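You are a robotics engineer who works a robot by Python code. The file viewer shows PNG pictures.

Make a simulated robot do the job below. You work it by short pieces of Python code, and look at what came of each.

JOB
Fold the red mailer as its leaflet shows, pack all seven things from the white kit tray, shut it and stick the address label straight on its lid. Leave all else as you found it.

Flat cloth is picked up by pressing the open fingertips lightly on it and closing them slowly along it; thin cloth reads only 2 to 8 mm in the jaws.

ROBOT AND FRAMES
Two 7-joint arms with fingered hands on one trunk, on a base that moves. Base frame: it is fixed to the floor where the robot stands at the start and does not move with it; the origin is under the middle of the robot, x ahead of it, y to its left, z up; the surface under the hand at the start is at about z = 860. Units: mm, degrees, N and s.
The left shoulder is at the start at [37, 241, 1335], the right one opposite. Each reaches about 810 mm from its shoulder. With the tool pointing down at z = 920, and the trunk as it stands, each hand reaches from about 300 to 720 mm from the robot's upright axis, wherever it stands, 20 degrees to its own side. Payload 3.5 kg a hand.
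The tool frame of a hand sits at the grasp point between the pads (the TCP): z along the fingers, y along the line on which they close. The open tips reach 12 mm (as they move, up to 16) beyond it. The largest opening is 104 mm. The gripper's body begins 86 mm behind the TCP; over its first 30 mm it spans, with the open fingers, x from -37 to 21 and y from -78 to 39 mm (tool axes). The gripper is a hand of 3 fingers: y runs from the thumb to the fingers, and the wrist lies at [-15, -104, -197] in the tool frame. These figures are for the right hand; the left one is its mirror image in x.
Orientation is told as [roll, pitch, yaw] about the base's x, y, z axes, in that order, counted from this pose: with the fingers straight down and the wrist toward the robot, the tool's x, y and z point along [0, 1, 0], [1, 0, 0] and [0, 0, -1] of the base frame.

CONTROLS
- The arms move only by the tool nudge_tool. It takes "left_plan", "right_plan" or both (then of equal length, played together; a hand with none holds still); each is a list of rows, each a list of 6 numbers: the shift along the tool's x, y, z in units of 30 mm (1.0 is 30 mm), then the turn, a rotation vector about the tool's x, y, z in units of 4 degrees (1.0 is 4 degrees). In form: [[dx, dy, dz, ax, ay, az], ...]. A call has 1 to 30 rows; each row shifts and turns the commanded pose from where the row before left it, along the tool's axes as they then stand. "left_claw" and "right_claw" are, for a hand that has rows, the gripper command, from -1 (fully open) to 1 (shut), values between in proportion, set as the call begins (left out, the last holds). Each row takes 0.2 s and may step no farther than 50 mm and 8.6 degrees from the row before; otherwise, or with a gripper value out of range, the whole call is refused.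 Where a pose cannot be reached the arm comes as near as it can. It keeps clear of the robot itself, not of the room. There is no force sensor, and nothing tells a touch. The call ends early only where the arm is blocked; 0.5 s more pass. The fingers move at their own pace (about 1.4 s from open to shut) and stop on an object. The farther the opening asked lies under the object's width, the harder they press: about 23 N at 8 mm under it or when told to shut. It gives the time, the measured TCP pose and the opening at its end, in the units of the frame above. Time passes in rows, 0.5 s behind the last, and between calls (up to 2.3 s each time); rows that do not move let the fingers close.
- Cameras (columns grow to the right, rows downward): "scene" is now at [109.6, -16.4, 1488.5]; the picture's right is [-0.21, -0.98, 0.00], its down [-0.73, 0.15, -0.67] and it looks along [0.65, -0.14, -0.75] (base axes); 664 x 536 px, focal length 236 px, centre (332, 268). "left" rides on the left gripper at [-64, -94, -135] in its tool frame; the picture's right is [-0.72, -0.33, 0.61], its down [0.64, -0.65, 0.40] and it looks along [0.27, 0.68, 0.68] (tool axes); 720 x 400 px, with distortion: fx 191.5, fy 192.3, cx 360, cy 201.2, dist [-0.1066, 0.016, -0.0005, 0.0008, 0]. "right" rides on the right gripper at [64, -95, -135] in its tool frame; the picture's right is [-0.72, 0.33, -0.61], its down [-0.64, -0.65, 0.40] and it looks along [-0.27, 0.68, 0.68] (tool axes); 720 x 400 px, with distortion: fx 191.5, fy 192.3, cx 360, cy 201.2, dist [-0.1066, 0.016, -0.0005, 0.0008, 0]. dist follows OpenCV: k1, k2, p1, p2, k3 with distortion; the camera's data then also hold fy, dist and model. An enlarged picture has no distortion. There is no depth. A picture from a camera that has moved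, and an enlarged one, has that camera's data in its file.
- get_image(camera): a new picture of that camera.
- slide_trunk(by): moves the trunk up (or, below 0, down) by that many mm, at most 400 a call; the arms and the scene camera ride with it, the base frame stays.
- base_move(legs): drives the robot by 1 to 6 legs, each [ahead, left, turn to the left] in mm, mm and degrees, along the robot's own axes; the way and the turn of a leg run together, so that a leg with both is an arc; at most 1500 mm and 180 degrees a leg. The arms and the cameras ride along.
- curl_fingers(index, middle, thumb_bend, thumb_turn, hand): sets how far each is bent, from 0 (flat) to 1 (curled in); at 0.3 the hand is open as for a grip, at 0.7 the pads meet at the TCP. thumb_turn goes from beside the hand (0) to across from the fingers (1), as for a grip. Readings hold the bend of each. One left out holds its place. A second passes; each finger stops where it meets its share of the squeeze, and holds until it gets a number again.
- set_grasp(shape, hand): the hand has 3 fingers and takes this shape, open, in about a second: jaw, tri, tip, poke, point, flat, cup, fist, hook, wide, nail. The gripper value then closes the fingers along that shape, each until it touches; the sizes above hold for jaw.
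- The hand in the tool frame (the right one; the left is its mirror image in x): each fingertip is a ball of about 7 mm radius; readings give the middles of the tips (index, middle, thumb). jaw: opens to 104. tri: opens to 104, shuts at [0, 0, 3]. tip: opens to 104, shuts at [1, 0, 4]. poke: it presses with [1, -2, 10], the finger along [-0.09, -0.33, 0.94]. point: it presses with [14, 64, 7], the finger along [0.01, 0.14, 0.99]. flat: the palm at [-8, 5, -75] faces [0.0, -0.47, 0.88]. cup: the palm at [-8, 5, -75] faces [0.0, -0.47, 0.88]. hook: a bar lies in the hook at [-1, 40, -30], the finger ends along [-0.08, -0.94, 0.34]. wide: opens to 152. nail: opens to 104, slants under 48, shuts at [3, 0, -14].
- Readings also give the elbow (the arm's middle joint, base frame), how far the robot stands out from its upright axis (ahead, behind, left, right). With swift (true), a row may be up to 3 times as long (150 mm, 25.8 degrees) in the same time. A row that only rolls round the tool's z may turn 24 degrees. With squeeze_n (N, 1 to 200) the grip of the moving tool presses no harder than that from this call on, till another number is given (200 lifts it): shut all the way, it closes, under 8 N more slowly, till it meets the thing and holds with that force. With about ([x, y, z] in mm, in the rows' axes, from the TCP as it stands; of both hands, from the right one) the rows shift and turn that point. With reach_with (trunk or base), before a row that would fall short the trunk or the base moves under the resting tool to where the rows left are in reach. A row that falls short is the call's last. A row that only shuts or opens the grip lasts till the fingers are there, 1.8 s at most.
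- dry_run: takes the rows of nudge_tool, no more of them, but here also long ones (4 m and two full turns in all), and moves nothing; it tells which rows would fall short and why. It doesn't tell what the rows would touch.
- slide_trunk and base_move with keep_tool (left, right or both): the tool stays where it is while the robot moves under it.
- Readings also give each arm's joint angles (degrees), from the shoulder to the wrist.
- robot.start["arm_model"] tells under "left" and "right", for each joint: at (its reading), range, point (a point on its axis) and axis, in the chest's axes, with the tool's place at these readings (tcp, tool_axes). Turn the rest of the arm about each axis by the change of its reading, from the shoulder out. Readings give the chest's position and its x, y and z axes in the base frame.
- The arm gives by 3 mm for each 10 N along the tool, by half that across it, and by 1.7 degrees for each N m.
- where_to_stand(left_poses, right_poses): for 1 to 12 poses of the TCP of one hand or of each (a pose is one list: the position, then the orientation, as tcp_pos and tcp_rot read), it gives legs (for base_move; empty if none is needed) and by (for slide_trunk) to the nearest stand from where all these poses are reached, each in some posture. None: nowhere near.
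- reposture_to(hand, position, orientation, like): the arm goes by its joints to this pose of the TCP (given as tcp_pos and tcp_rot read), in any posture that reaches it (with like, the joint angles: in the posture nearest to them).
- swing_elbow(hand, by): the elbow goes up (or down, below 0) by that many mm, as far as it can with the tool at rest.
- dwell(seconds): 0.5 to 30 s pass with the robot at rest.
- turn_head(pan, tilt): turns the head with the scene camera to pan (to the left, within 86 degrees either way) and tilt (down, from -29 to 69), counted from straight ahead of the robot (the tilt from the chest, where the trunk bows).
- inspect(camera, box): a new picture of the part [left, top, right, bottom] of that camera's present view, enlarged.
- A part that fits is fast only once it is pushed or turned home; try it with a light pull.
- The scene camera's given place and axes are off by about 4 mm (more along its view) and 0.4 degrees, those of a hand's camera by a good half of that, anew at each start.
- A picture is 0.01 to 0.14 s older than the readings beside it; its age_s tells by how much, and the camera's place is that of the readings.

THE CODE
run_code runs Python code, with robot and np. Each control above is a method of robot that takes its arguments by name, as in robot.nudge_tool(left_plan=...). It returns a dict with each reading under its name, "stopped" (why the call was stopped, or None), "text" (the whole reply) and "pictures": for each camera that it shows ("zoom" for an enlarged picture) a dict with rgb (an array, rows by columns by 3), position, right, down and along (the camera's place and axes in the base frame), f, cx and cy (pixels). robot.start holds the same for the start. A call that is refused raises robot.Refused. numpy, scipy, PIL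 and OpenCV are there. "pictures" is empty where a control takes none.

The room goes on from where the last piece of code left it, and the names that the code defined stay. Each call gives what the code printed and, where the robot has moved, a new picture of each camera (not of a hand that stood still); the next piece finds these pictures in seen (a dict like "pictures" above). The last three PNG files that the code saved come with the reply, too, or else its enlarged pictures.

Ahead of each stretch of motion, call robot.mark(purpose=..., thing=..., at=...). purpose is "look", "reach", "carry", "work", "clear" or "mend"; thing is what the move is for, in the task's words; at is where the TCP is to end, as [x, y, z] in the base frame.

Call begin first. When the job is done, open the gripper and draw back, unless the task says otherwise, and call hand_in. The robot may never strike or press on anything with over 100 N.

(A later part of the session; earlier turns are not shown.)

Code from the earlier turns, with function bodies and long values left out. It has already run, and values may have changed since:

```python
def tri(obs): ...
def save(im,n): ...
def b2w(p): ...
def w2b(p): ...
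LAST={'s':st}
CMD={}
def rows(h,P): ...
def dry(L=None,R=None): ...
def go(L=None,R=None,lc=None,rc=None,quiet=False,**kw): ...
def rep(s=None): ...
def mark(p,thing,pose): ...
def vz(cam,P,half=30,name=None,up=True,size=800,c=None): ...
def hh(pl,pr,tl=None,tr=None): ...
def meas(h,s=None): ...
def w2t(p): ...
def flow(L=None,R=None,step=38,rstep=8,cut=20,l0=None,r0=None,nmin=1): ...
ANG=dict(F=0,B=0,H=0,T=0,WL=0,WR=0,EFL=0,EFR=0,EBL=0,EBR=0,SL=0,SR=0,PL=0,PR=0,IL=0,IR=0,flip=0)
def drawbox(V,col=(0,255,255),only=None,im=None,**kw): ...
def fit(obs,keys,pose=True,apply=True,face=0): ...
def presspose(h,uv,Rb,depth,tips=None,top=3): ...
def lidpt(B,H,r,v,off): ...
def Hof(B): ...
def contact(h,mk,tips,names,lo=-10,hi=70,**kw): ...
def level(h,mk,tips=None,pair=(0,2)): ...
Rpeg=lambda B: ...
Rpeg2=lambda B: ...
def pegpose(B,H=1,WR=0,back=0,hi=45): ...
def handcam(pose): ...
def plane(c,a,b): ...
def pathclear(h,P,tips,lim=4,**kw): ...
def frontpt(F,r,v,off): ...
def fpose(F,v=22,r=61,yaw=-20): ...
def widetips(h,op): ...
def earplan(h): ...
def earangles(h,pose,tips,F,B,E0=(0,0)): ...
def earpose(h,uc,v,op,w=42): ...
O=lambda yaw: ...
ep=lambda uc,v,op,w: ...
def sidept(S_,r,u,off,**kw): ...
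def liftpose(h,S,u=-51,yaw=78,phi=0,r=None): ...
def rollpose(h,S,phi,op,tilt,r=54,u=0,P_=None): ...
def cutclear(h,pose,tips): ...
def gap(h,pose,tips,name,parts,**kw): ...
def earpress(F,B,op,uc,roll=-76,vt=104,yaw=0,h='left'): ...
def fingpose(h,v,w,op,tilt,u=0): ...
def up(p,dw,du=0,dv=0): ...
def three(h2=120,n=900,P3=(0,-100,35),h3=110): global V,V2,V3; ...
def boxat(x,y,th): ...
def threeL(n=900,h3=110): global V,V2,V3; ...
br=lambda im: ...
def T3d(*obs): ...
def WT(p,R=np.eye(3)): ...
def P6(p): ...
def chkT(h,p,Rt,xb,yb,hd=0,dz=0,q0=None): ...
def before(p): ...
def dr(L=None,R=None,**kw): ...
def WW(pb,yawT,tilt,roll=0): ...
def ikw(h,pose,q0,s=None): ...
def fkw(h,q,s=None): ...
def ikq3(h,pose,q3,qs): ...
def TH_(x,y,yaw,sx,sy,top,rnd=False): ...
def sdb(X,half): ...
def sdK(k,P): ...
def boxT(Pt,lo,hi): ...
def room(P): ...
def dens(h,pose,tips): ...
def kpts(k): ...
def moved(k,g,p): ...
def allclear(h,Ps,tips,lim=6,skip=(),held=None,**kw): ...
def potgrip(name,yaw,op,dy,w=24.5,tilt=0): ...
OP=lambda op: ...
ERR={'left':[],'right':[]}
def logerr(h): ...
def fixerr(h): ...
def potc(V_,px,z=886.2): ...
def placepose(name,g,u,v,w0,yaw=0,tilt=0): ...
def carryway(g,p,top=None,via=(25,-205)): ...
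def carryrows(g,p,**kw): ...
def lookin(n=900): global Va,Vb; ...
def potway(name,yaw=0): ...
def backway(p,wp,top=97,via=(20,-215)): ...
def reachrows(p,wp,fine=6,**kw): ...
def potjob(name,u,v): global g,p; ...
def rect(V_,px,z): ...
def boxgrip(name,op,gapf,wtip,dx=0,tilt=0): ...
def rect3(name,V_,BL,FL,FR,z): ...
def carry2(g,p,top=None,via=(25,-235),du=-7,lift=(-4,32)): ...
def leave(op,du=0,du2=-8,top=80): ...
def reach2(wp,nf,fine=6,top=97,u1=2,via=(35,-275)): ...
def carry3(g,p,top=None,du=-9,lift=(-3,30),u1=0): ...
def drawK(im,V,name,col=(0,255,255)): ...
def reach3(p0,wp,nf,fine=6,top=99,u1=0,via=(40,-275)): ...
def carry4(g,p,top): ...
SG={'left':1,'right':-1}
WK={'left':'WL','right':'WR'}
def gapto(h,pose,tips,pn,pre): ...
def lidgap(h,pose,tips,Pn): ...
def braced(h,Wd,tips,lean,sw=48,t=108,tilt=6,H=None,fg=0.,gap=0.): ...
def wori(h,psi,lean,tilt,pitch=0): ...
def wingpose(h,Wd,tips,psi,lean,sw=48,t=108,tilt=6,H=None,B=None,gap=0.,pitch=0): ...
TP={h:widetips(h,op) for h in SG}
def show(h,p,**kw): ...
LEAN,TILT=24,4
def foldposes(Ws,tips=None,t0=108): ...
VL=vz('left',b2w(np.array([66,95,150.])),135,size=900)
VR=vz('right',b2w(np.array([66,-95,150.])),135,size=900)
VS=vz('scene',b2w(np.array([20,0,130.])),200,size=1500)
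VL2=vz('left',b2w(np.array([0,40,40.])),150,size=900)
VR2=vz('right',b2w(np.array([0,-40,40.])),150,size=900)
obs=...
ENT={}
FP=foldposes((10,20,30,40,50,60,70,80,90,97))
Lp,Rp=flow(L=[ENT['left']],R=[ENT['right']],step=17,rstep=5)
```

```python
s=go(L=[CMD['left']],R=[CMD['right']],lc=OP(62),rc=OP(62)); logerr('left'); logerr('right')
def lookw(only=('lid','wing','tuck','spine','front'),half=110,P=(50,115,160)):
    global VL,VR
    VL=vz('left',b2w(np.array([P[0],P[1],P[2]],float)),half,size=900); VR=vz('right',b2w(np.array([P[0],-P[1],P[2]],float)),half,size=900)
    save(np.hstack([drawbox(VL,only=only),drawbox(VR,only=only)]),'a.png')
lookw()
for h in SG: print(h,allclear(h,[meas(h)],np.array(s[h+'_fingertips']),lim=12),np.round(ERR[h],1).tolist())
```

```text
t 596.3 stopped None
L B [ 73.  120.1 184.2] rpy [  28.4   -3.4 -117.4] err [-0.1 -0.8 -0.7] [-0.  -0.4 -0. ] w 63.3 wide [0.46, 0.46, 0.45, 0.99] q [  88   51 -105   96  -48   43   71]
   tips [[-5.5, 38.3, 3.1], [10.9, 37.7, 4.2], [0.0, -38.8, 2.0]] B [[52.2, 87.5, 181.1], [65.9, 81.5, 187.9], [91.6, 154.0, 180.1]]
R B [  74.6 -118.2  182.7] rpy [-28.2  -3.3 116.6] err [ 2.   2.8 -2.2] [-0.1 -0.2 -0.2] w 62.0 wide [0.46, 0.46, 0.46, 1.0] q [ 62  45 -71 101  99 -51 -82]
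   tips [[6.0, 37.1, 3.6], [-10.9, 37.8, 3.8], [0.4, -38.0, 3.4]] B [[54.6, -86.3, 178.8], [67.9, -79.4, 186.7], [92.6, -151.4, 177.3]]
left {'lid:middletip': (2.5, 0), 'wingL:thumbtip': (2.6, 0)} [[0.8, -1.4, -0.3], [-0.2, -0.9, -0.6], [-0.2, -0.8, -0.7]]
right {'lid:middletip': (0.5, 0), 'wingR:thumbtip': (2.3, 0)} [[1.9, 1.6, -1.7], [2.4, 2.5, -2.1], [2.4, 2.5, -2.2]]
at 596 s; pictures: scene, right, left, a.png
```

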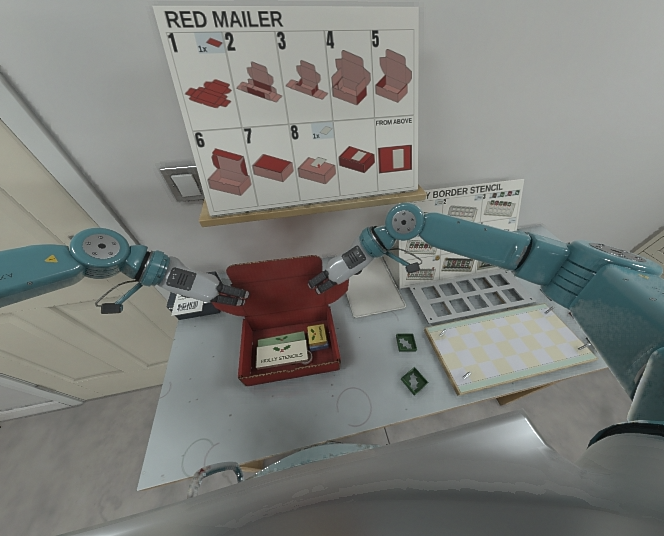

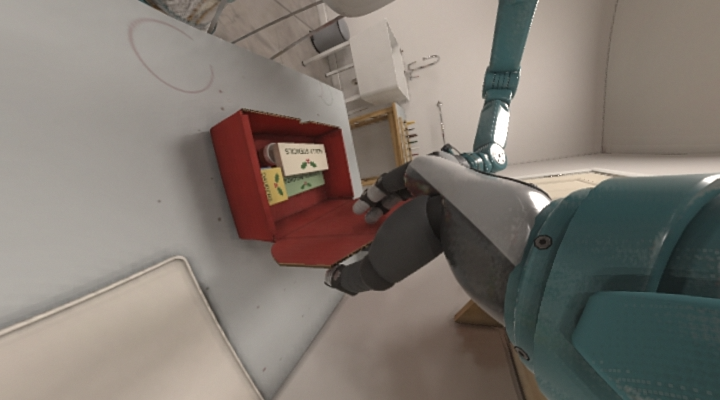

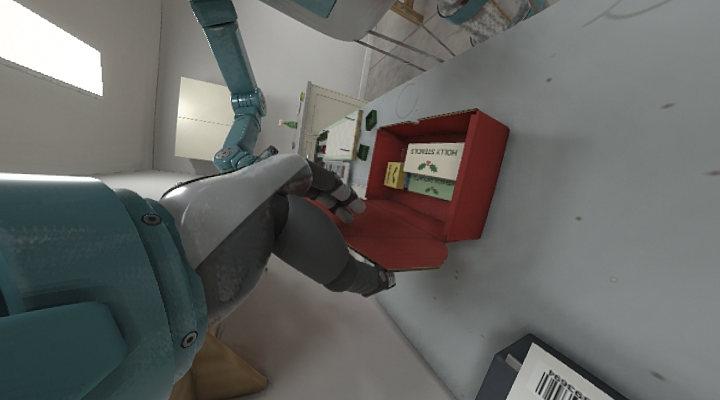

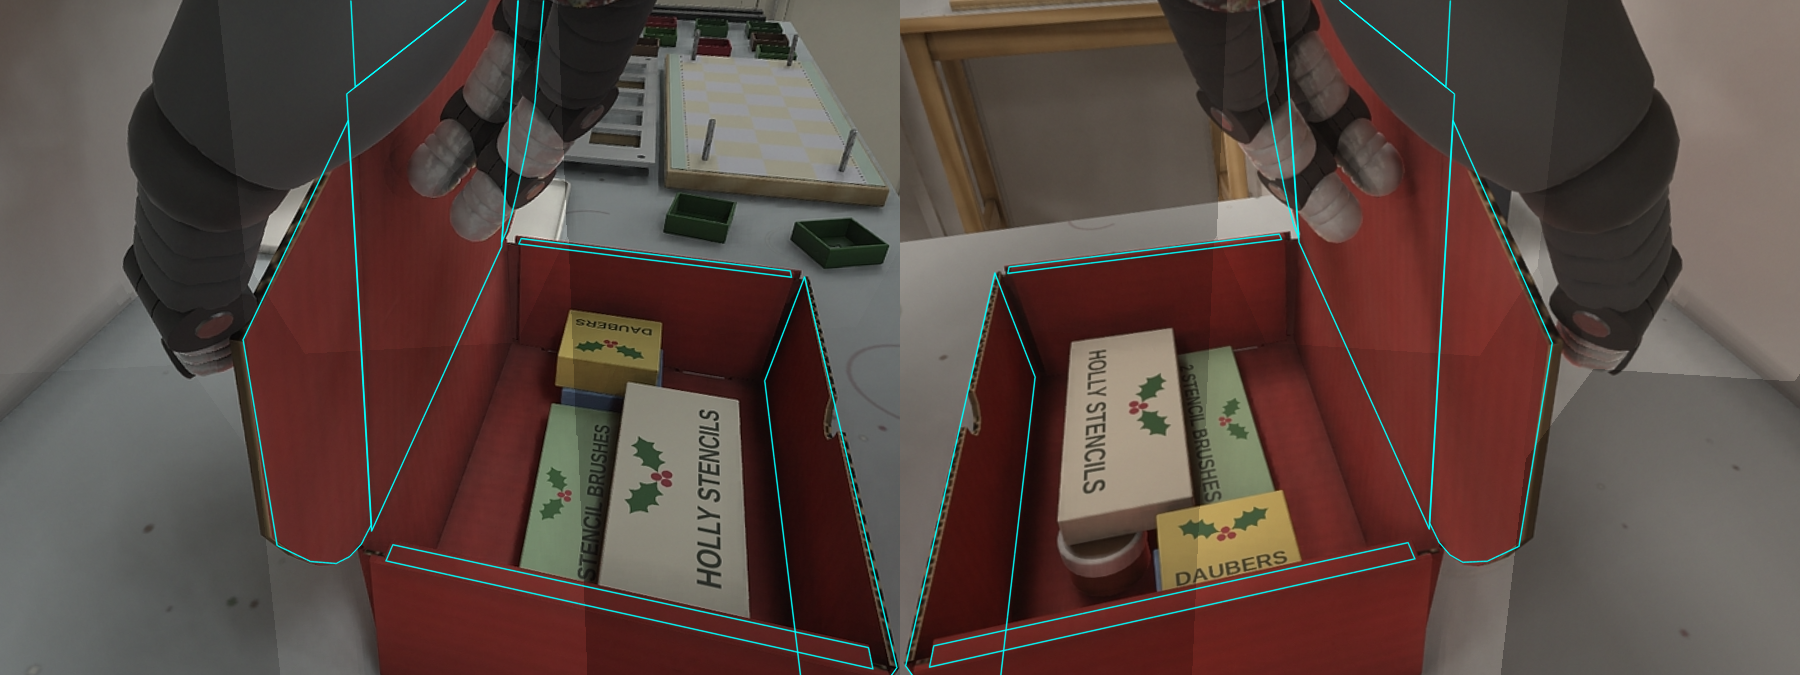

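```python
for h in SG: ERR[h]=ERR[h][1:]; print(fixerr(h)); TP[h]=np.array(s[h+'_fingertips'])
def foldposes(Ws,t0=107):
    out={h:[] for h in SG}
    for Wd in Ws:
        for h in SG:
            p,psi,n0,lg,Pn=braced(h,Wd,TP[h],np.interp(Wd,[0,45],[28,24]),sw=np.interp(Wd,[0,97],[48.5,44.5]),t=t0-Wd/30,tilt=TILT,gap=-0.5,fg=-0.5); out[h].append(p)
    return out
FP=foldposes((5,11,18,26,34,42,50))
for h in SG: print([w2b(p[0]).round(0).tolist() for p in FP[h]])
mark('work',"fold the lid's two wings",FP['right'][-1])
s=go(L=FP['left'],R=FP['right']); ANG.update(WL=50,WR=50); lookw(P=(40,105,160))
```

```text
[-0.2 -0.8 -0.7]
[ 2.4  2.5 -2.2]
[[72.0, 118.0, 181.0], [69.0, 118.0, 181.0], [66.0, 116.0, 181.0], [62.0, 114.0, 180.0], [59.0, 112.0, 180.0], [56.0, 108.0, 180.0], [53.0, 104.0, 179.0]]
[[72.0, -119.0, 183.0], [69.0, -119.0, 183.0], [66.0, -118.0, 182.0], [63.0, -116.0, 182.0], [59.0, -113.0, 181.0], [56.0, -110.0, 181.0], [53.0, -106.0, 181.0]]
t 598.3 stopped None
L B [ 52.1 104.4 180.4] rpy [ 24.2  -3.8 -83. ] err [-0.7  0.4  1.2] [-0.1 -0.2 -0.3] w 61.7 wide [0.47, 0.48, 0.46, 1.0] q [  98   51 -121  118 -121   20  172]
   tips [[-6.2, 36.2, 4.2], [9.5, 35.7, 3.7], [1.1, -39.7, 2.6]] B [[52.6, 67.7, 176.4], [66.5, 70.3, 183.3], [49.4, 143.9, 175.9]]
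R B [  54.2 -107.8  182.2] rpy [-24.1  -3.7  83.1] err [ 1.2 -2.1  1.6] [ 0.  -0.1  0.1] w 61.3 wide [0.46, 0.47, 0.47, 0.99] q [ 59  46 -74 120  51 -49 -13]
   tips [[5.2, 37.4, 4.0], [-11.2, 36.7, 3.9], [0.2, -38.6, 3.1]] B [[55.7, -70.0, 178.9], [70.3, -73.0, 185.6], [50.6, -146.0, 176.8]]
at 598 s; pictures: scene, right, left, a.png
```

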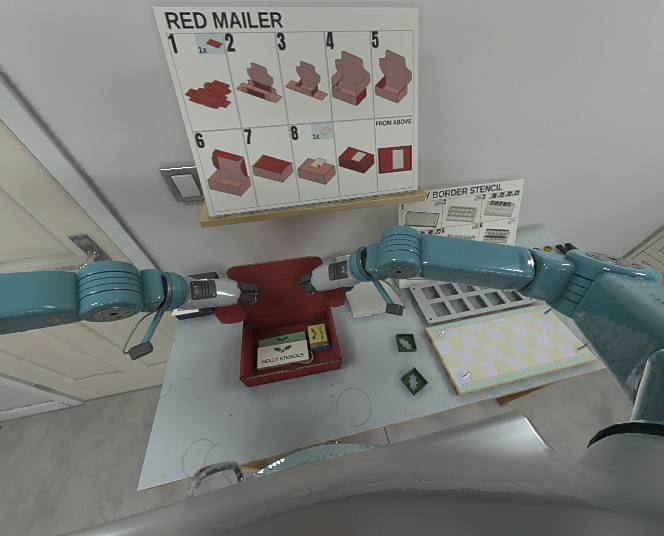

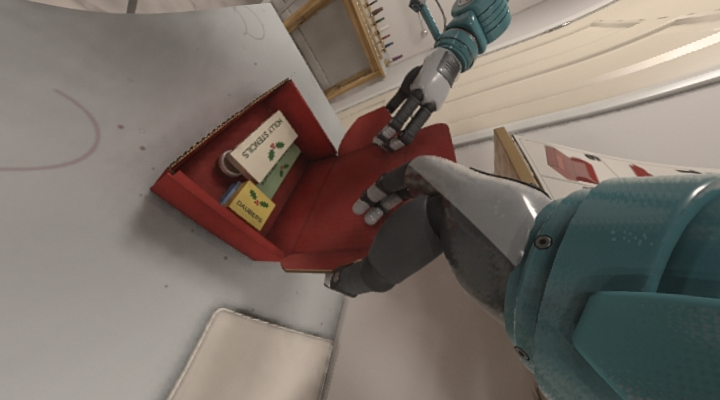

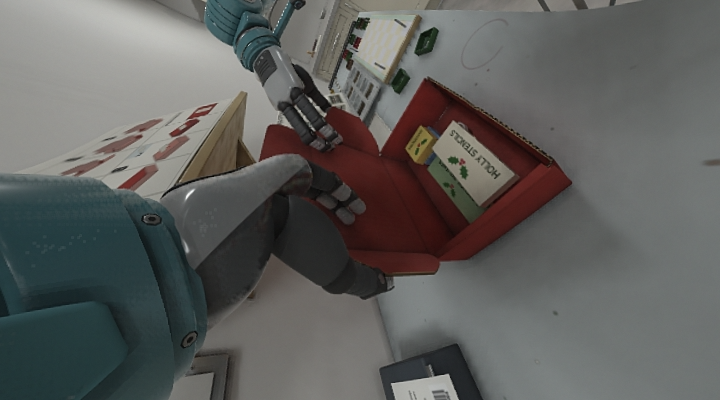

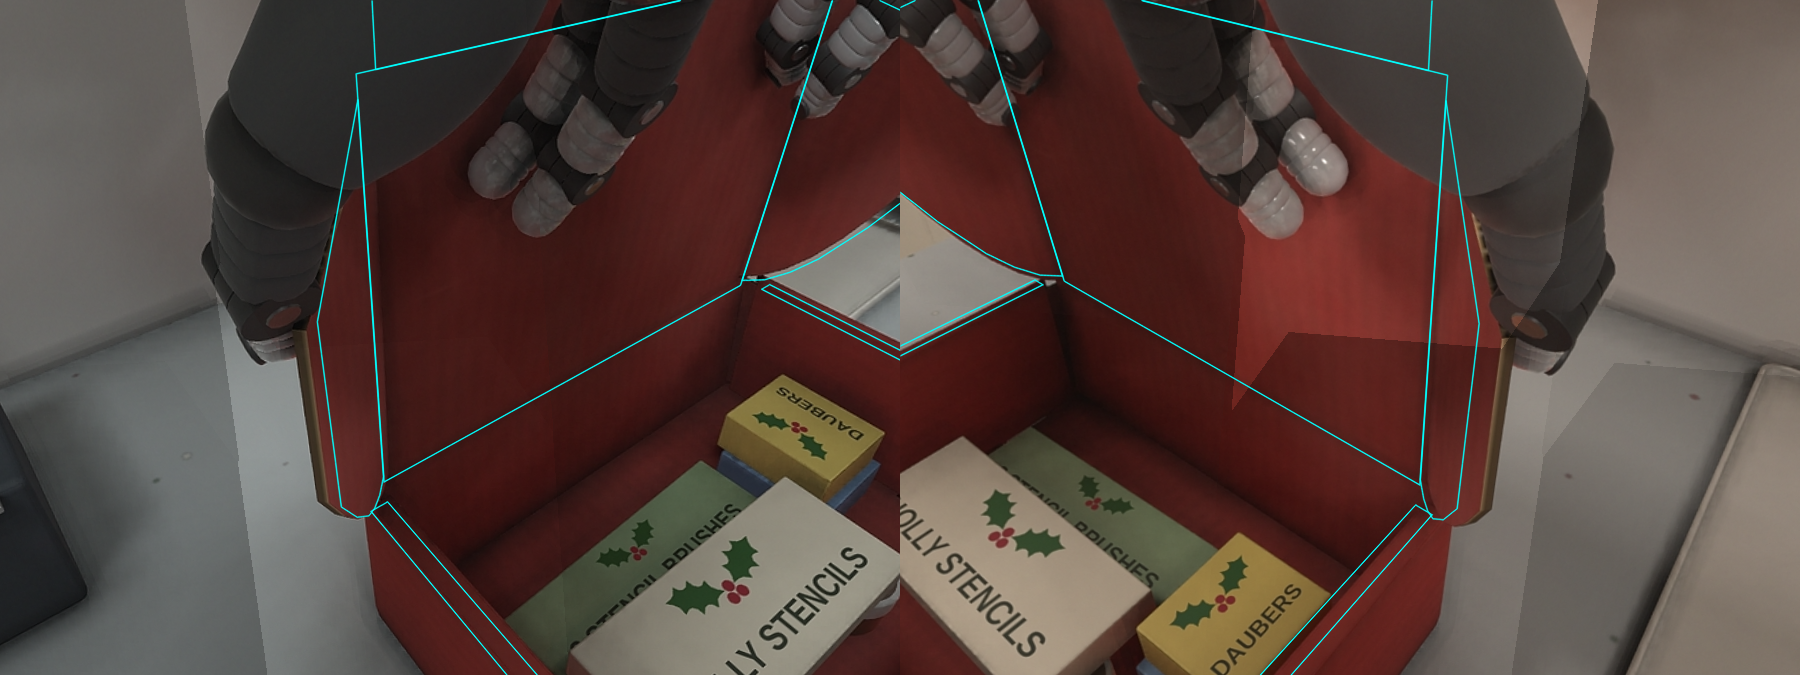

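```python
FP=foldposes((58,66,74,82,90,96,101))
LP={h:[] for h in SG}
for H,ps,pit in ((14,69,4),(22,71,9),(30,74,14),(38,77,19),(46,79,24),(54,80,29)):
    for h in SG: LP[h].append(wingpose(h,101,TP[h],ps,24,44,104,TILT,H=H,pitch=pit)[0])
print(robot.dry_run(left_plan=rows('left',FP['left']))['text'])
print(robot.dry_run(left_plan=rows('left',FP['left']+LP['left']),right_plan=rows('right',FP['right']+LP['right']))['text'])
q0=np.array(LAST['s']['left_joint angles'])
for nm,p in (('now',meas('left')),('66',FP['left'][1]),('82',FP['left'][3]),('101',FP['left'][-1]),('low',LP['left'][-1])):
    print(nm)
    for q3 in (-146,-135,-121,-105,-90,-75):
        q,e=ikq3('left',p,q3,np.array([98+(q3+121)*-.8,50,q3,118,30,-30,20.])); print('   ',q.round(0),round(e,1))
```

```text
every row is in reach
left fingertips at the last pose, as now bent (base frame): [[671.0, -179.0, 1035.0], [685.0, -174.0, 1041.0], [660.0, -102.0, 1033.0]]
every row is in reach
left fingertips at the last pose, as now bent (base frame): [[594.0, -171.0, 969.0], [604.0, -168.0, 982.0], [601.0, -94.0, 966.0]]
right fingertips at the last pose, as now bent (base frame): [[585.0, -230.0, 970.0], [595.0, -235.0, 983.0], [570.0, -306.0, 965.0]]
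now
    [ 116.   40. -146.  118.    1.   -9.   61.] 0.0
    [ 109.   46. -135.  118.   44.  -13.   13.] 0.0
    [  98.   52. -121.  118.   59.  -20.   -8.] 0.0
    [  85.   55. -105.  118.   64.  -28.  -18.] 0.0
    [ 73.  56. -90. 118.  65. -35. -24.] 0.0
    [ 61.  55. -75. 118.  65. -42. -30.] 0.0
66
    [ 116.   36. -146.  122.    2.  -19.   69.] 0.0
    [ 109.   43. -135.  122.   23.  -22.   41.] 0.0
    [  98.   49. -121.  122.   38.  -27.   19.] 0.0
    [  84.   53. -105.  122.   46.  -33.    5.] 0.0
    [ 72.  54. -90. 122.  49. -39.  -4.] 0.0
    [ 59.  53. -75. 122.  51. -46. -12.] 0.0
82
    [ 116.   32. -146.  124.    2.  -26.   74.] 0.0
    [ 108.   40. -135.  124.   18.  -28.   51.] 0.0
    [  97.   46. -121.  124.   30.  -33.   31.] 0.0
    [  84.   50. -105.  124.   37.  -39.   17.] 0.0
    [ 71.  51. -90. 124.  41. -44.   7.] 0.0
    [ 58.  50. -75. 124.  43. -50.  -2.] 0.0
101
    [ 117.   28. -146.  124.    2.  -30.   79.] 0.0
    [ 108.   36. -135.  124.   16.  -32.   57.] 0.0
    [  97.   43. -121.  124.   27.  -36.   38.] 0.0
    [  84.   47. -105.  124.   34.  -42.   23.] 0.0
    [ 71.  48. -90. 124.  37. -48.  12.] 0.0
    [ 58.  47. -75. 124.  39. -53.   2.] 0.0
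low
    [  84.   35. -146.  129.  -42.  -64.   61.] 0.0
    [  75.   43. -135.  129.  -42.  -57.   52.] 0.0
    [  64.   49. -121.  129.  -40.  -50.   42.] 0.0
    [  50.   53. -105.  129.  -37.  -43.   31.] 0.0
    [ 37.  54. -90. 129. -32. -39.  20.] 0.0
    [ 24.  53. -75. 129. -26. -35.   8.] 0.0
at 598 s; pictures: scene
```

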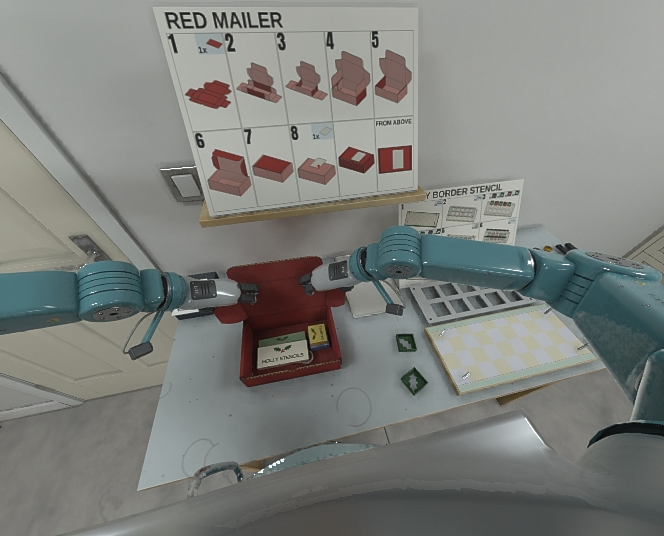

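```python
def scan(h,p,q3s=np.arange(-145,46,10)):
    out=[]; q=np.array([110,40,-145,120,0,-30,60.])
    for q3 in q3s:
        q,e=ikq3(h,p,q3,q)
        if e<1: out.append(q.copy())
    return out
def posb(q):
    q=q.copy()
    if q[5]<0: q[4]=(q[4]+360)%360-180; q[6]=(q[6]+360)%360-180; q[5]=-q[5]
    return q
for nm,p in [('now',meas('left'))]+[('W%d'%w,p) for w,p in zip((58,66,74,82,90,96,101),FP['left'])]+[('H%d'%i,p) for i,p in enumerate(LP['left'])]:
    Q=[posb(q) for q in scan('left',p)]
    print(nm,[(int(q[2]),int(q[4]),int(q[6])) for q in Q if abs(q[4])<=164 and abs(q[6])<=172][:12], 'of',int(Q[0][2]),int(Q[-1][2]))
print(robot.dry_run(left_plan=rows('left',FP['left'])).keys())
```

```text
now [(-135, -136, -166), (-115, -118, 167), (-105, -116, 161), (-95, -114, 157), (-85, -114, 153), (-75, -114, 150), (-65, -115, 147), (-55, -116, 143), (-45, -117, 139), (-35, -119, 135), (-25, -123, 129), (-15, -128, 122)] of -145 15
W58 [(-135, -150, -148), (-125, -137, -166), (-95, -124, 169), (-85, -123, 164), (-75, -122, 160), (-65, -122, 156), (-55, -123, 151), (-45, -124, 147), (-35, -125, 141), (-25, -128, 134), (-15, -134, 125), (-5, -141, 114)] of -144 4
W66 [(-135, -156, -139), (-125, -145, -155), (-115, -138, -166), (-75, -128, 167), (-65, -128, 163), (-55, -128, 158), (-45, -129, 152), (-35, -130, 146), (-25, -133, 138), (-15, -138, 128), (-5, -146, 115), (4, -157, 100)] of -145 4
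W74 [(-135, -160, -133), (-124, -149, -148), (-115, -143, -159), (-105, -139, -168), (-65, -132, 168), (-55, -132, 162), (-45, -133, 156), (-35, -134, 149), (-25, -137, 140), (-15, -143, 129), (-5, -151, 115), (5, -161, 99)] of -144 5
W82 [(-135, -161, -128), (-124, -152, -143), (-115, -146, -154), (-105, -142, -163), (-95, -140, -170), (-65, -136, 171), (-55, -136, 165), (-45, -136, 159), (-35, -138, 151), (-25, -141, 142), (-15, -146, 130), (-5, -155, 115)] of -145 5
W90 [(-135, -163, -125), (-124, -154, -140), (-115, -148, -151), (-105, -144, -159), (-95, -142, -167), (-55, -138, 168), (-45, -139, 160), (-35, -140, 152), (-25, -144, 142), (-15, -149, 129), (-5, -158, 114)] of -144 4
W96 [(-135, -163, -123), (-124, -155, -138), (-115, -149, -149), (-105, -145, -158), (-95, -143, -165), (-55, -139, 168), (-45, -140, 161), (-35, -142, 153), (-25, -145, 142), (-15, -151, 129), (-5, -160, 113)] of -144 -5
W101 [(-135, -163, -122), (-124, -155, -137), (-115, -149, -148), (-105, -146, -157), (-95, -143, -164), (-85, -142, -171), (-55, -140, 169), (-45, -141, 161), (-35, -143, 153), (-25, -146, 142), (-15, -152, 129), (-5, -161, 112)] of -145 -5
H0 [(-115, -160, -145), (-105, -156, -154), (-95, -153, -162), (-85, -151, -169), (-55, -146, 169), (-45, -146, 160), (-35, -147, 151), (-25, -149, 139), (-15, -153, 125), (-5, -160, 108)] of -145 -5
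H1 [(-85, -162, -168), (-55, -155, 167), (-45, -153, 158), (-35, -151, 148), (-25, -151, 135), (-15, -153, 119), (-5, -158, 101)] of -144 -5
H2 [(-144, 161, -109), (-55, -162, 165), (-45, -158, 155), (-35, -155, 143), (-25, -153, 129), (-15, -152, 113), (-5, -154, 94)] of -144 -5
H3 [(-145, 152, -114), (-134, 156, -125), (-125, 160, -135), (-35, -159, 138), (-25, -153, 122), (-15, -150, 105), (-5, -149, 86)] of -145 -5
H4 [(-144, 145, -117), (-134, 146, -127), (-125, 149, -136), (-115, 152, -144), (-105, 155, -152), (-95, 159, -159), (-85, 163, -167), (-35, -163, 133), (-25, -154, 115), (-15, -147, 96), (-5, -144, 77), (4, -145, 61)] of -144 4
H5 [(-145, 137, -120), (-135, 137, -128), (-125, 138, -135), (-115, 140, -142), (-105, 143, -149), (-95, 145, -155), (-85, 149, -163), (-75, 154, -171), (-25, -154, 108), (-15, -143, 87), (-5, -138, 68), (5, -137, 52)] of -145 5
dict_keys(['stopped', 'text', 'every row is in reach', 'left fingertips at the last pose, as now bent (base frame)', 'pictures'])
at 598 s; pictures: scene
```

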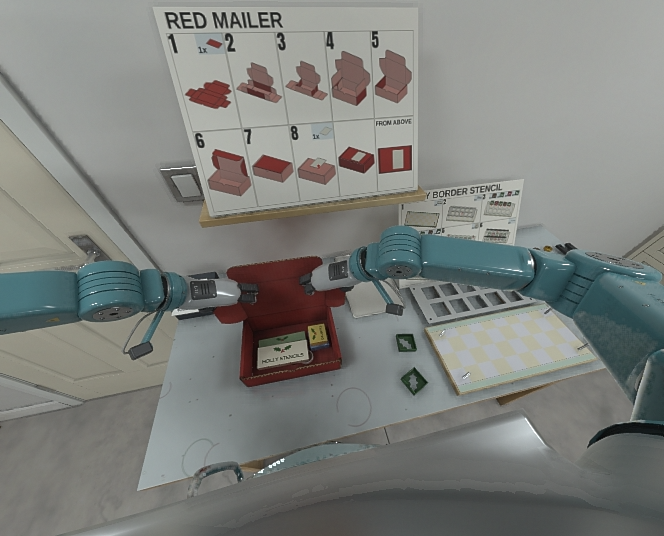

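```python
print(LAST['s']['left_elbow'],LAST['s']['right_elbow'])
by=1175-LAST['s']['left_elbow'][2]
mark('work',"fold the lid's two wings",FP['left'][-1])
s=robot.swing_elbow(hand='left',by=float(by)); LAST['s']=s; rep(s); print(s['left_elbow'])
print(dr(L=FP['left']+LP['left'],R=FP['right']+LP['right']))
```

```text
[517.0, 246.5, 1343.9] [408.6, -648.2, 1215.5]
t 600.4 stopped None
L B [ 52.1 104.6 180.6] rpy [ 24.2  -3.8 -83.1] err [-0.7  0.6  1.4] [-0.1 -0.2 -0.4] w 64.6 wide [0.46, 0.45, 0.44, 0.99] q [  38   46  -46  118 -117   58  140]
   tips [[-6.3, 38.6, 3.8], [10.8, 38.5, 4.4], [-1.0, -38.9, 3.0]] B [[52.5, 65.5, 177.1], [68.2, 67.9, 183.6], [47.8, 143.0, 174.9]]
R B [  53.8 -107.6  182.7] rpy [-24.1  -3.7  83.1] err [ 0.7 -1.8  2.1] [ 0.  -0.1  0.1] w 65.5 wide [0.46, 0.46, 0.44, 0.99] q [ 60  46 -74 120  51 -49 -13]
   tips [[5.2, 37.4, 4.0], [-11.0, 37.7, 3.6], [0.8, -39.6, 3.8]] B [[55.2, -69.8, 179.4], [69.7, -71.7, 186.3], [49.8, -146.7, 176.4]]
[454.0, 233.5, 1166.8]
every row is in reach
at 600 s; pictures: scene, right
```

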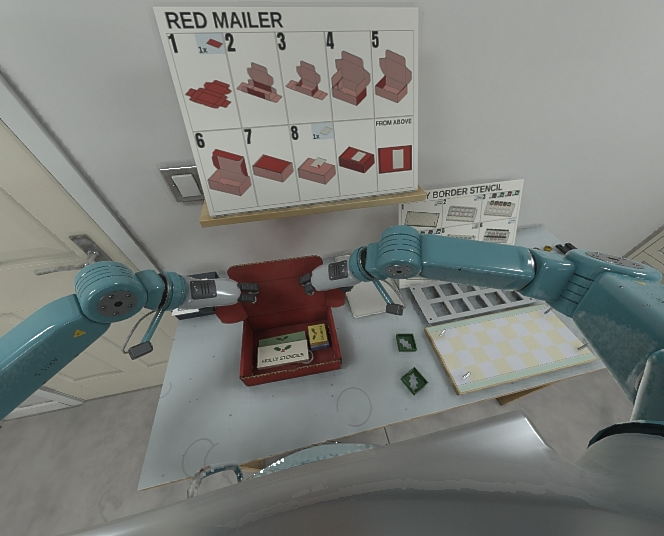

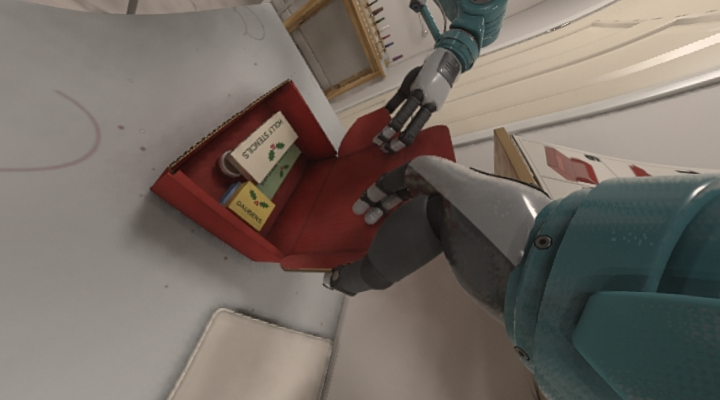

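```python
s=go(L=FP['left'],R=FP['right']); ANG.update(WL=96,WR=96); lookw(P=(30,85,140),half=120)
VS=vz('scene',b2w(np.array([20,0,130.])),200,size=1400)
save(drawbox(VS,only=('lid','wing','tuck','back','spine','front')),'b.png')
```

```text
t 602.4 stopped None
L B [ 44.5  69.  177.3] rpy [ 24.3  -3.5 -69.4] err [-0.4 -0.1  0.2] [ 0.2 -0.2 -0.1] w 62.9 wide [0.46, 0.45, 0.46, 0.99] q [  31   35  -43  124 -142   69  160]
   tips [[-6.3, 38.6, 3.8], [10.8, 38.5, 4.4], [0.2, -38.9, 3.3]] B [[54.3, 31.1, 173.6], [68.9, 37.1, 180.1], [32.4, 105.7, 172.0]]
R B [ 45.4 -71.6 177.5] rpy [-24.1  -3.4  68.9] err [ 0.6 -1.6 -1. ] [-0.3  0.   0. ] w 62.3 wide [0.46, 0.46, 0.46, 0.99] q [ 55  36 -73 123  30 -65   9]
   tips [[5.2, 37.4, 4.0], [-11.0, 37.7, 3.6], [0.6, -39.0, 2.8]] B [[56.1, -35.4, 174.0], [69.7, -40.7, 180.9], [31.9, -108.0, 172.4]]
at 603 s; pictures: scene, right, left, a.png, b.png
```

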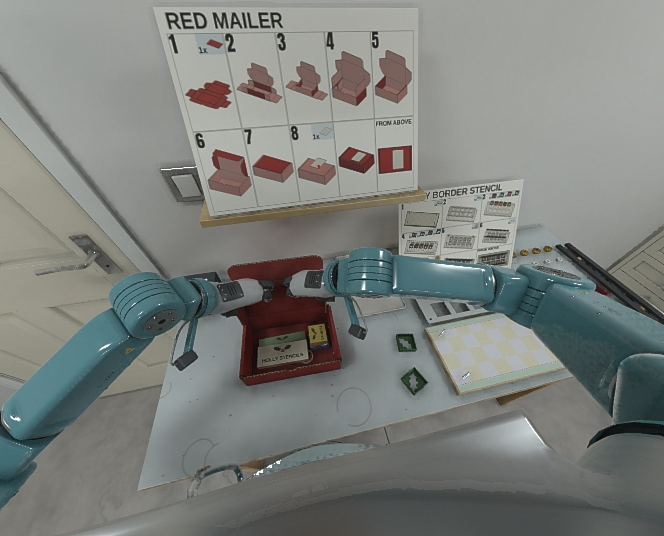

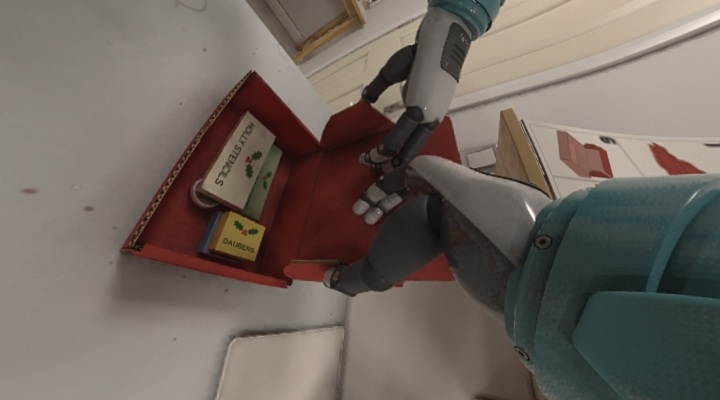

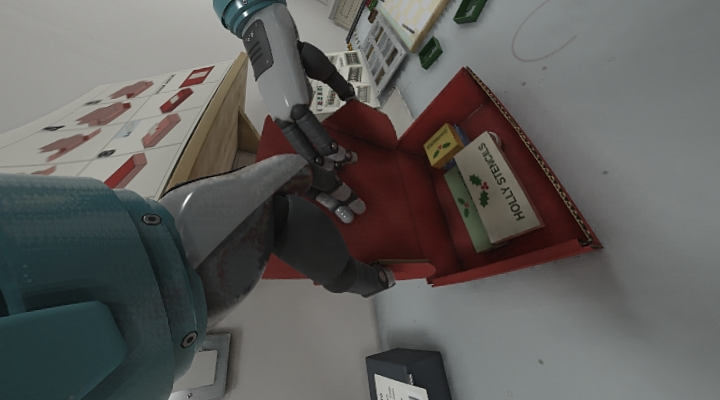

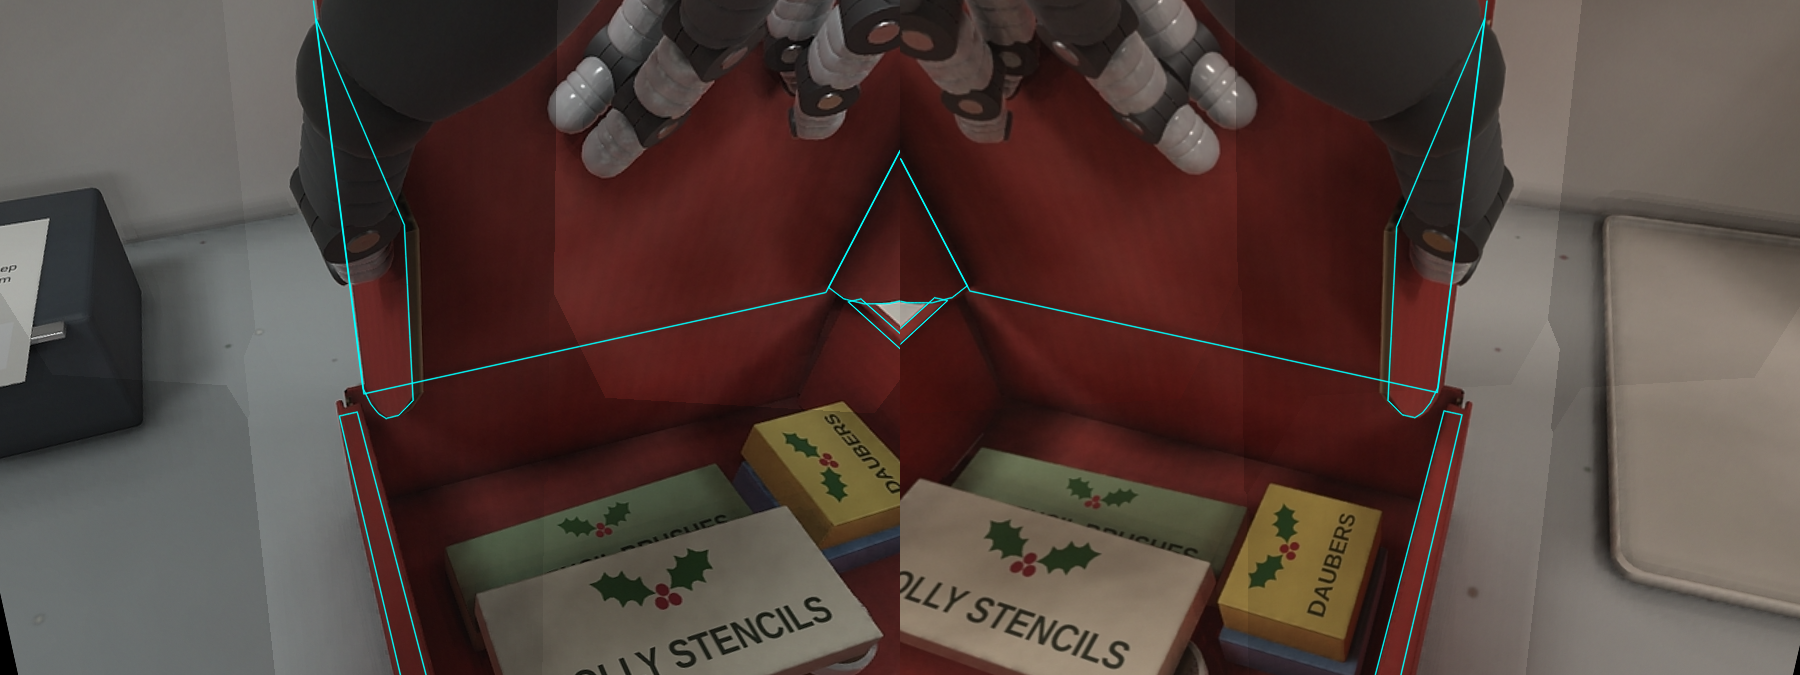

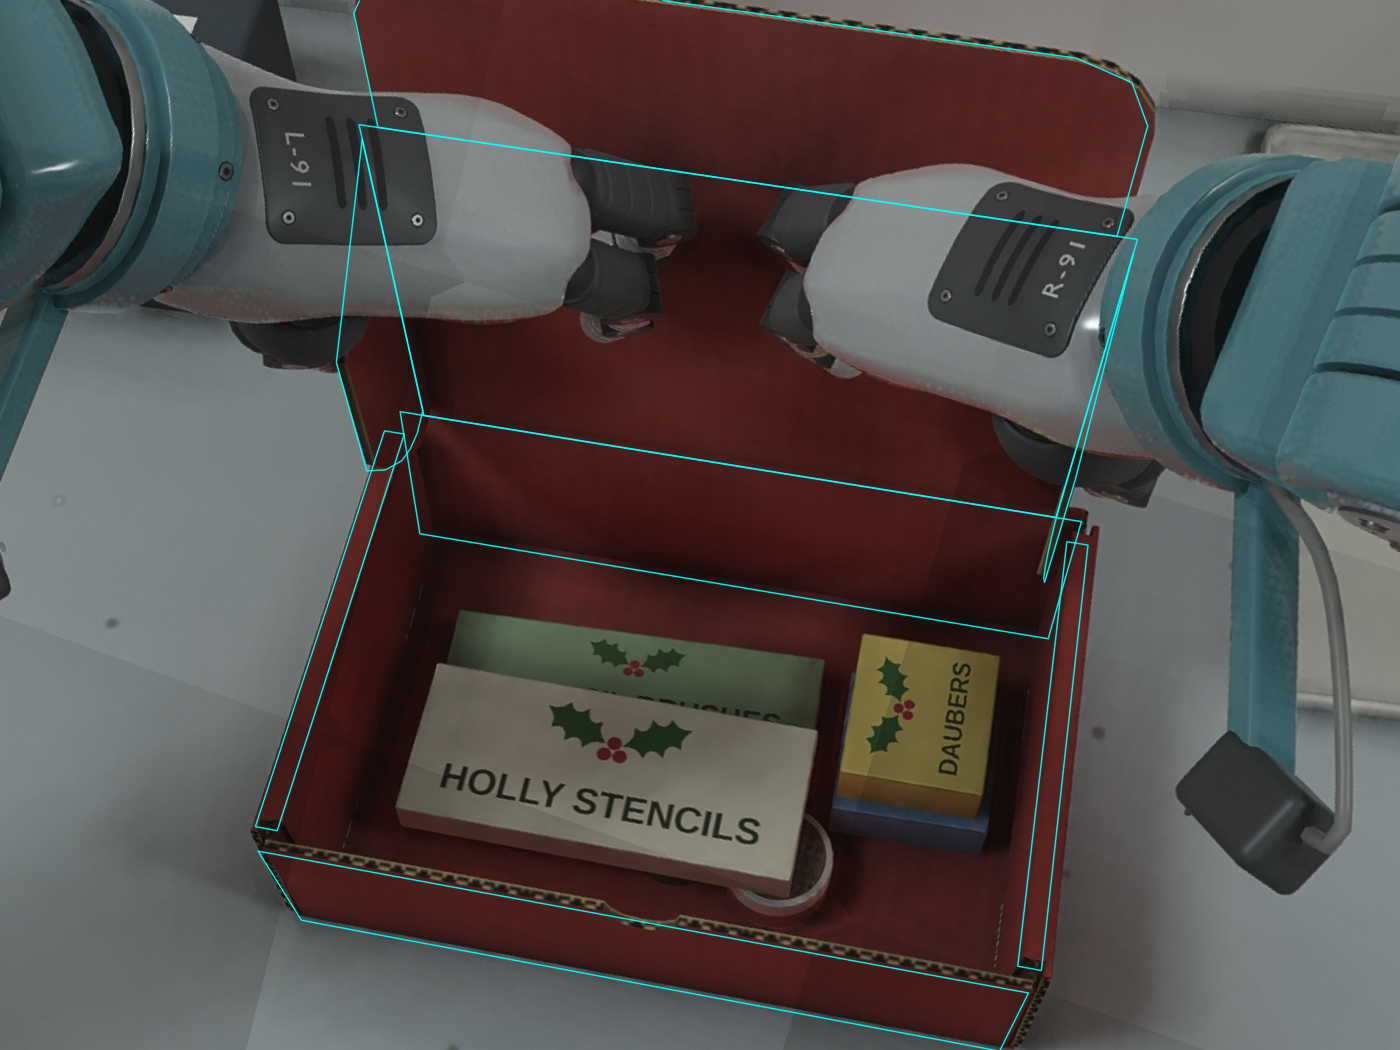

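```python
LP={h:[] for h in SG}; HS=((12,68,3),(19,70,7),(26,72,11),(33,75,16),(40,77,20),(47,79,25),(53,80,29),(58,80,33))
for H,ps,pit in HS:
    for h in SG: LP[h].append(wingpose(h,101,TP[h],ps,24,44.5,103.3,TILT,H=H,pitch=pit,gap=-0.5)[0])
for i,(H,ps,pit) in enumerate(HS): print(H,w2b(LP['right'][i][0]).round(0),hh(LP['left'][i],LP['right'][i],TP['left'],TP['right']),allclear('right',[LP['right'][i]],TP['right'],lim=10,H=H,WL=98,WR=98,skip=('wingR',)))
print(dr(L=LP['left'],R=LP['right']))
mark('work','lower the lid with its wings inside the side walls',LP['right'][-1])
s=go(L=LP['left'][:4],R=LP['right'][:4]); ANG.update(WL=98,WR=98,H=33); lookw(P=(10,75,115),half=130)
```

```text
12 [ 34. -70. 174.] (23.1, 'index', 'index') {'lid:middle': (0.1, 0), 'tuck:middle': (5.8, 0)}
19 [ 21. -69. 167.] (22.5, 'index', 'index') {'lid:middle': (1.8, 0), 'tuck:middle': (7.0, 0)}
26 [  9. -69. 158.] (22.2, 'index', 'index') {'lid:middle': (3.5, 0), 'tuck:middle': (7.9, 0)}
33 [ -3. -69. 148.] (22.0, 'index', 'index') {'lid:middle': (7.0, 0)}
40 [-13. -68. 136.] (22.2, 'index', 'index') {'lid:middle': (8.9, 0)}
47 [-21. -68. 124.] (22.5, 'index', 'index') {}
53 [-26. -68. 113.] (22.7, 'index', 'index') {}
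58 [-29. -68. 103.] (22.7, 'index', 'index') {'tuck:palm': (9.1, 0)}
every row is in reach
t 603.9 stopped None
L B [ -1.7  67.6 147.2] rpy [ 39.9  -7.6 -78.2] err [ 0.4 -0.2  0.7] [-0.4 -0.2 -0.1] w 60.7 wide [0.46, 0.46, 0.47, 0.99] q [   6   35  -35  133 -158   53  142]
   tips [[-6.3, 38.6, 3.8], [11.2, 38.5, 3.3], [-1.5, -37.8, 2.8]] B [[3.9, 28.8, 145.4], [16.4, 33.0, 156.9], [-8.7, 104.0, 139.1]]
R B [ -3.2 -69.3 147.8] rpy [-39.7  -7.2  78. ] err [-0.3 -0.7  0. ] [ 0.   0.  -0.2] w 60.1 wide [0.46, 0.46, 0.47, 0.99] q [ 42  40 -80 131  -1 -59   9]
   tips [[5.2, 37.4, 4.0], [-11.0, 37.7, 3.6], [1.2, -37.2, 2.4]] B [[3.3, -31.9, 146.1], [15.1, -35.5, 156.7], [-10.2, -105.2, 140.5]]
at 604 s; pictures: scene, right, left, a.png
```

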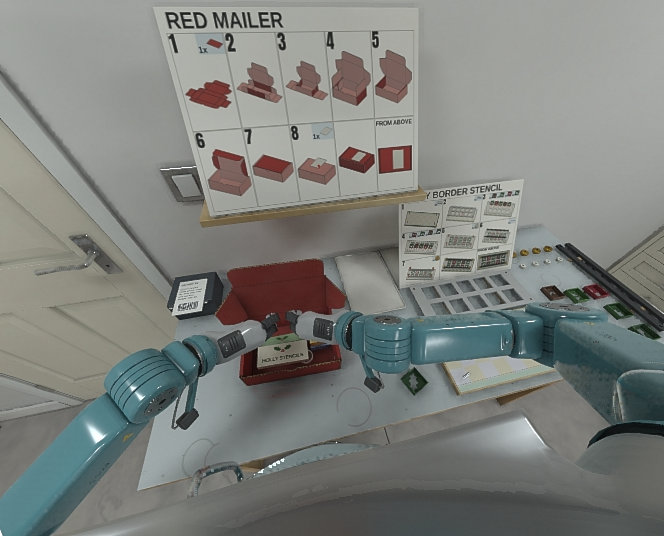

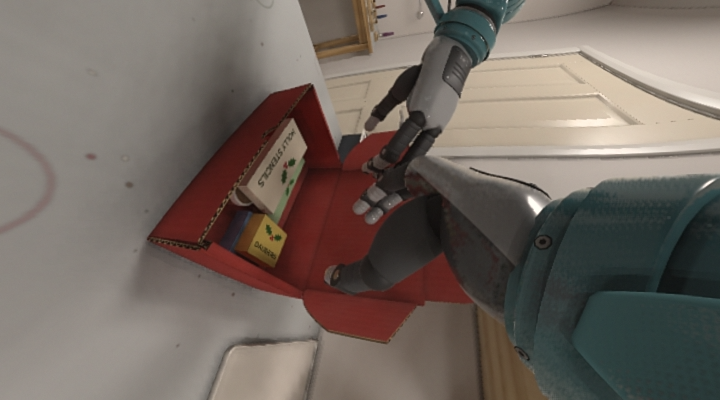

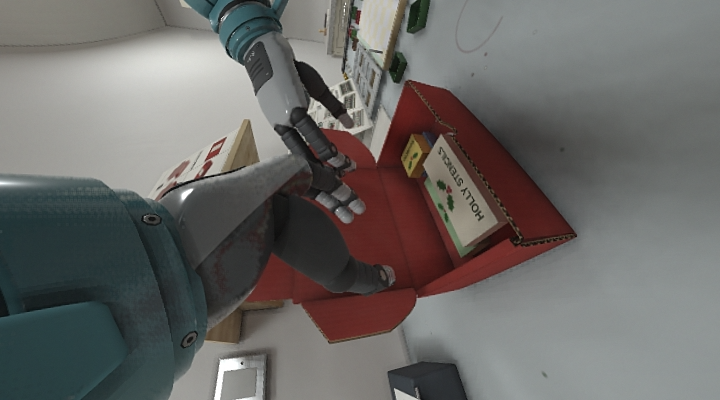

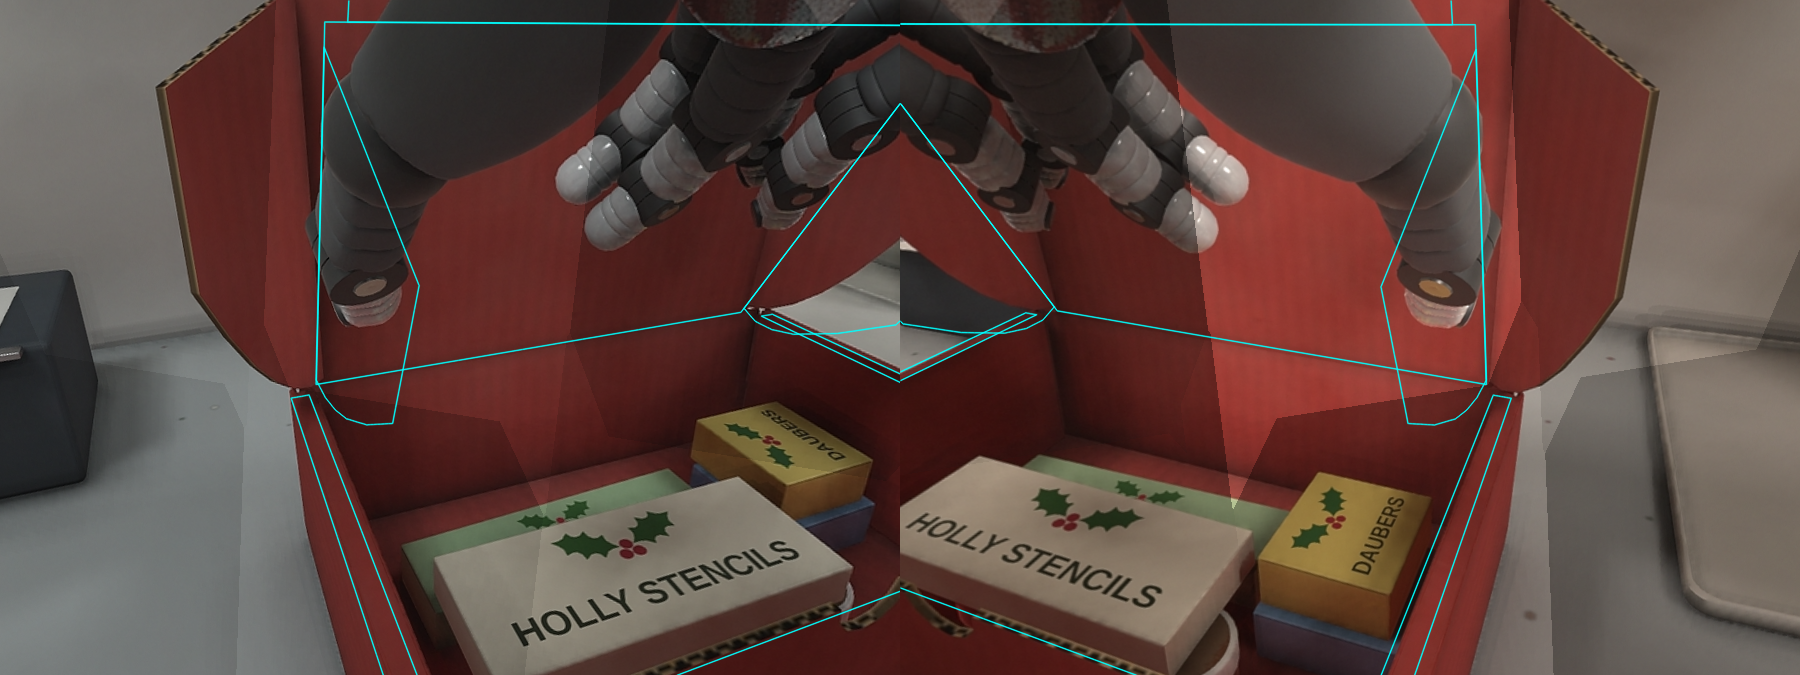

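```python
ANG.update(WL=48,WR=48,H=9)
VS=vz('scene',b2w(np.array([20,0,130.])),200,size=1400)
save(drawbox(VS,only=('lid','wing','tuck','back','spine','front')),'b.png')
lookw(P=(55,110,150),half=120)
```

```text
at 604 s; pictures: b.png, a.png
```

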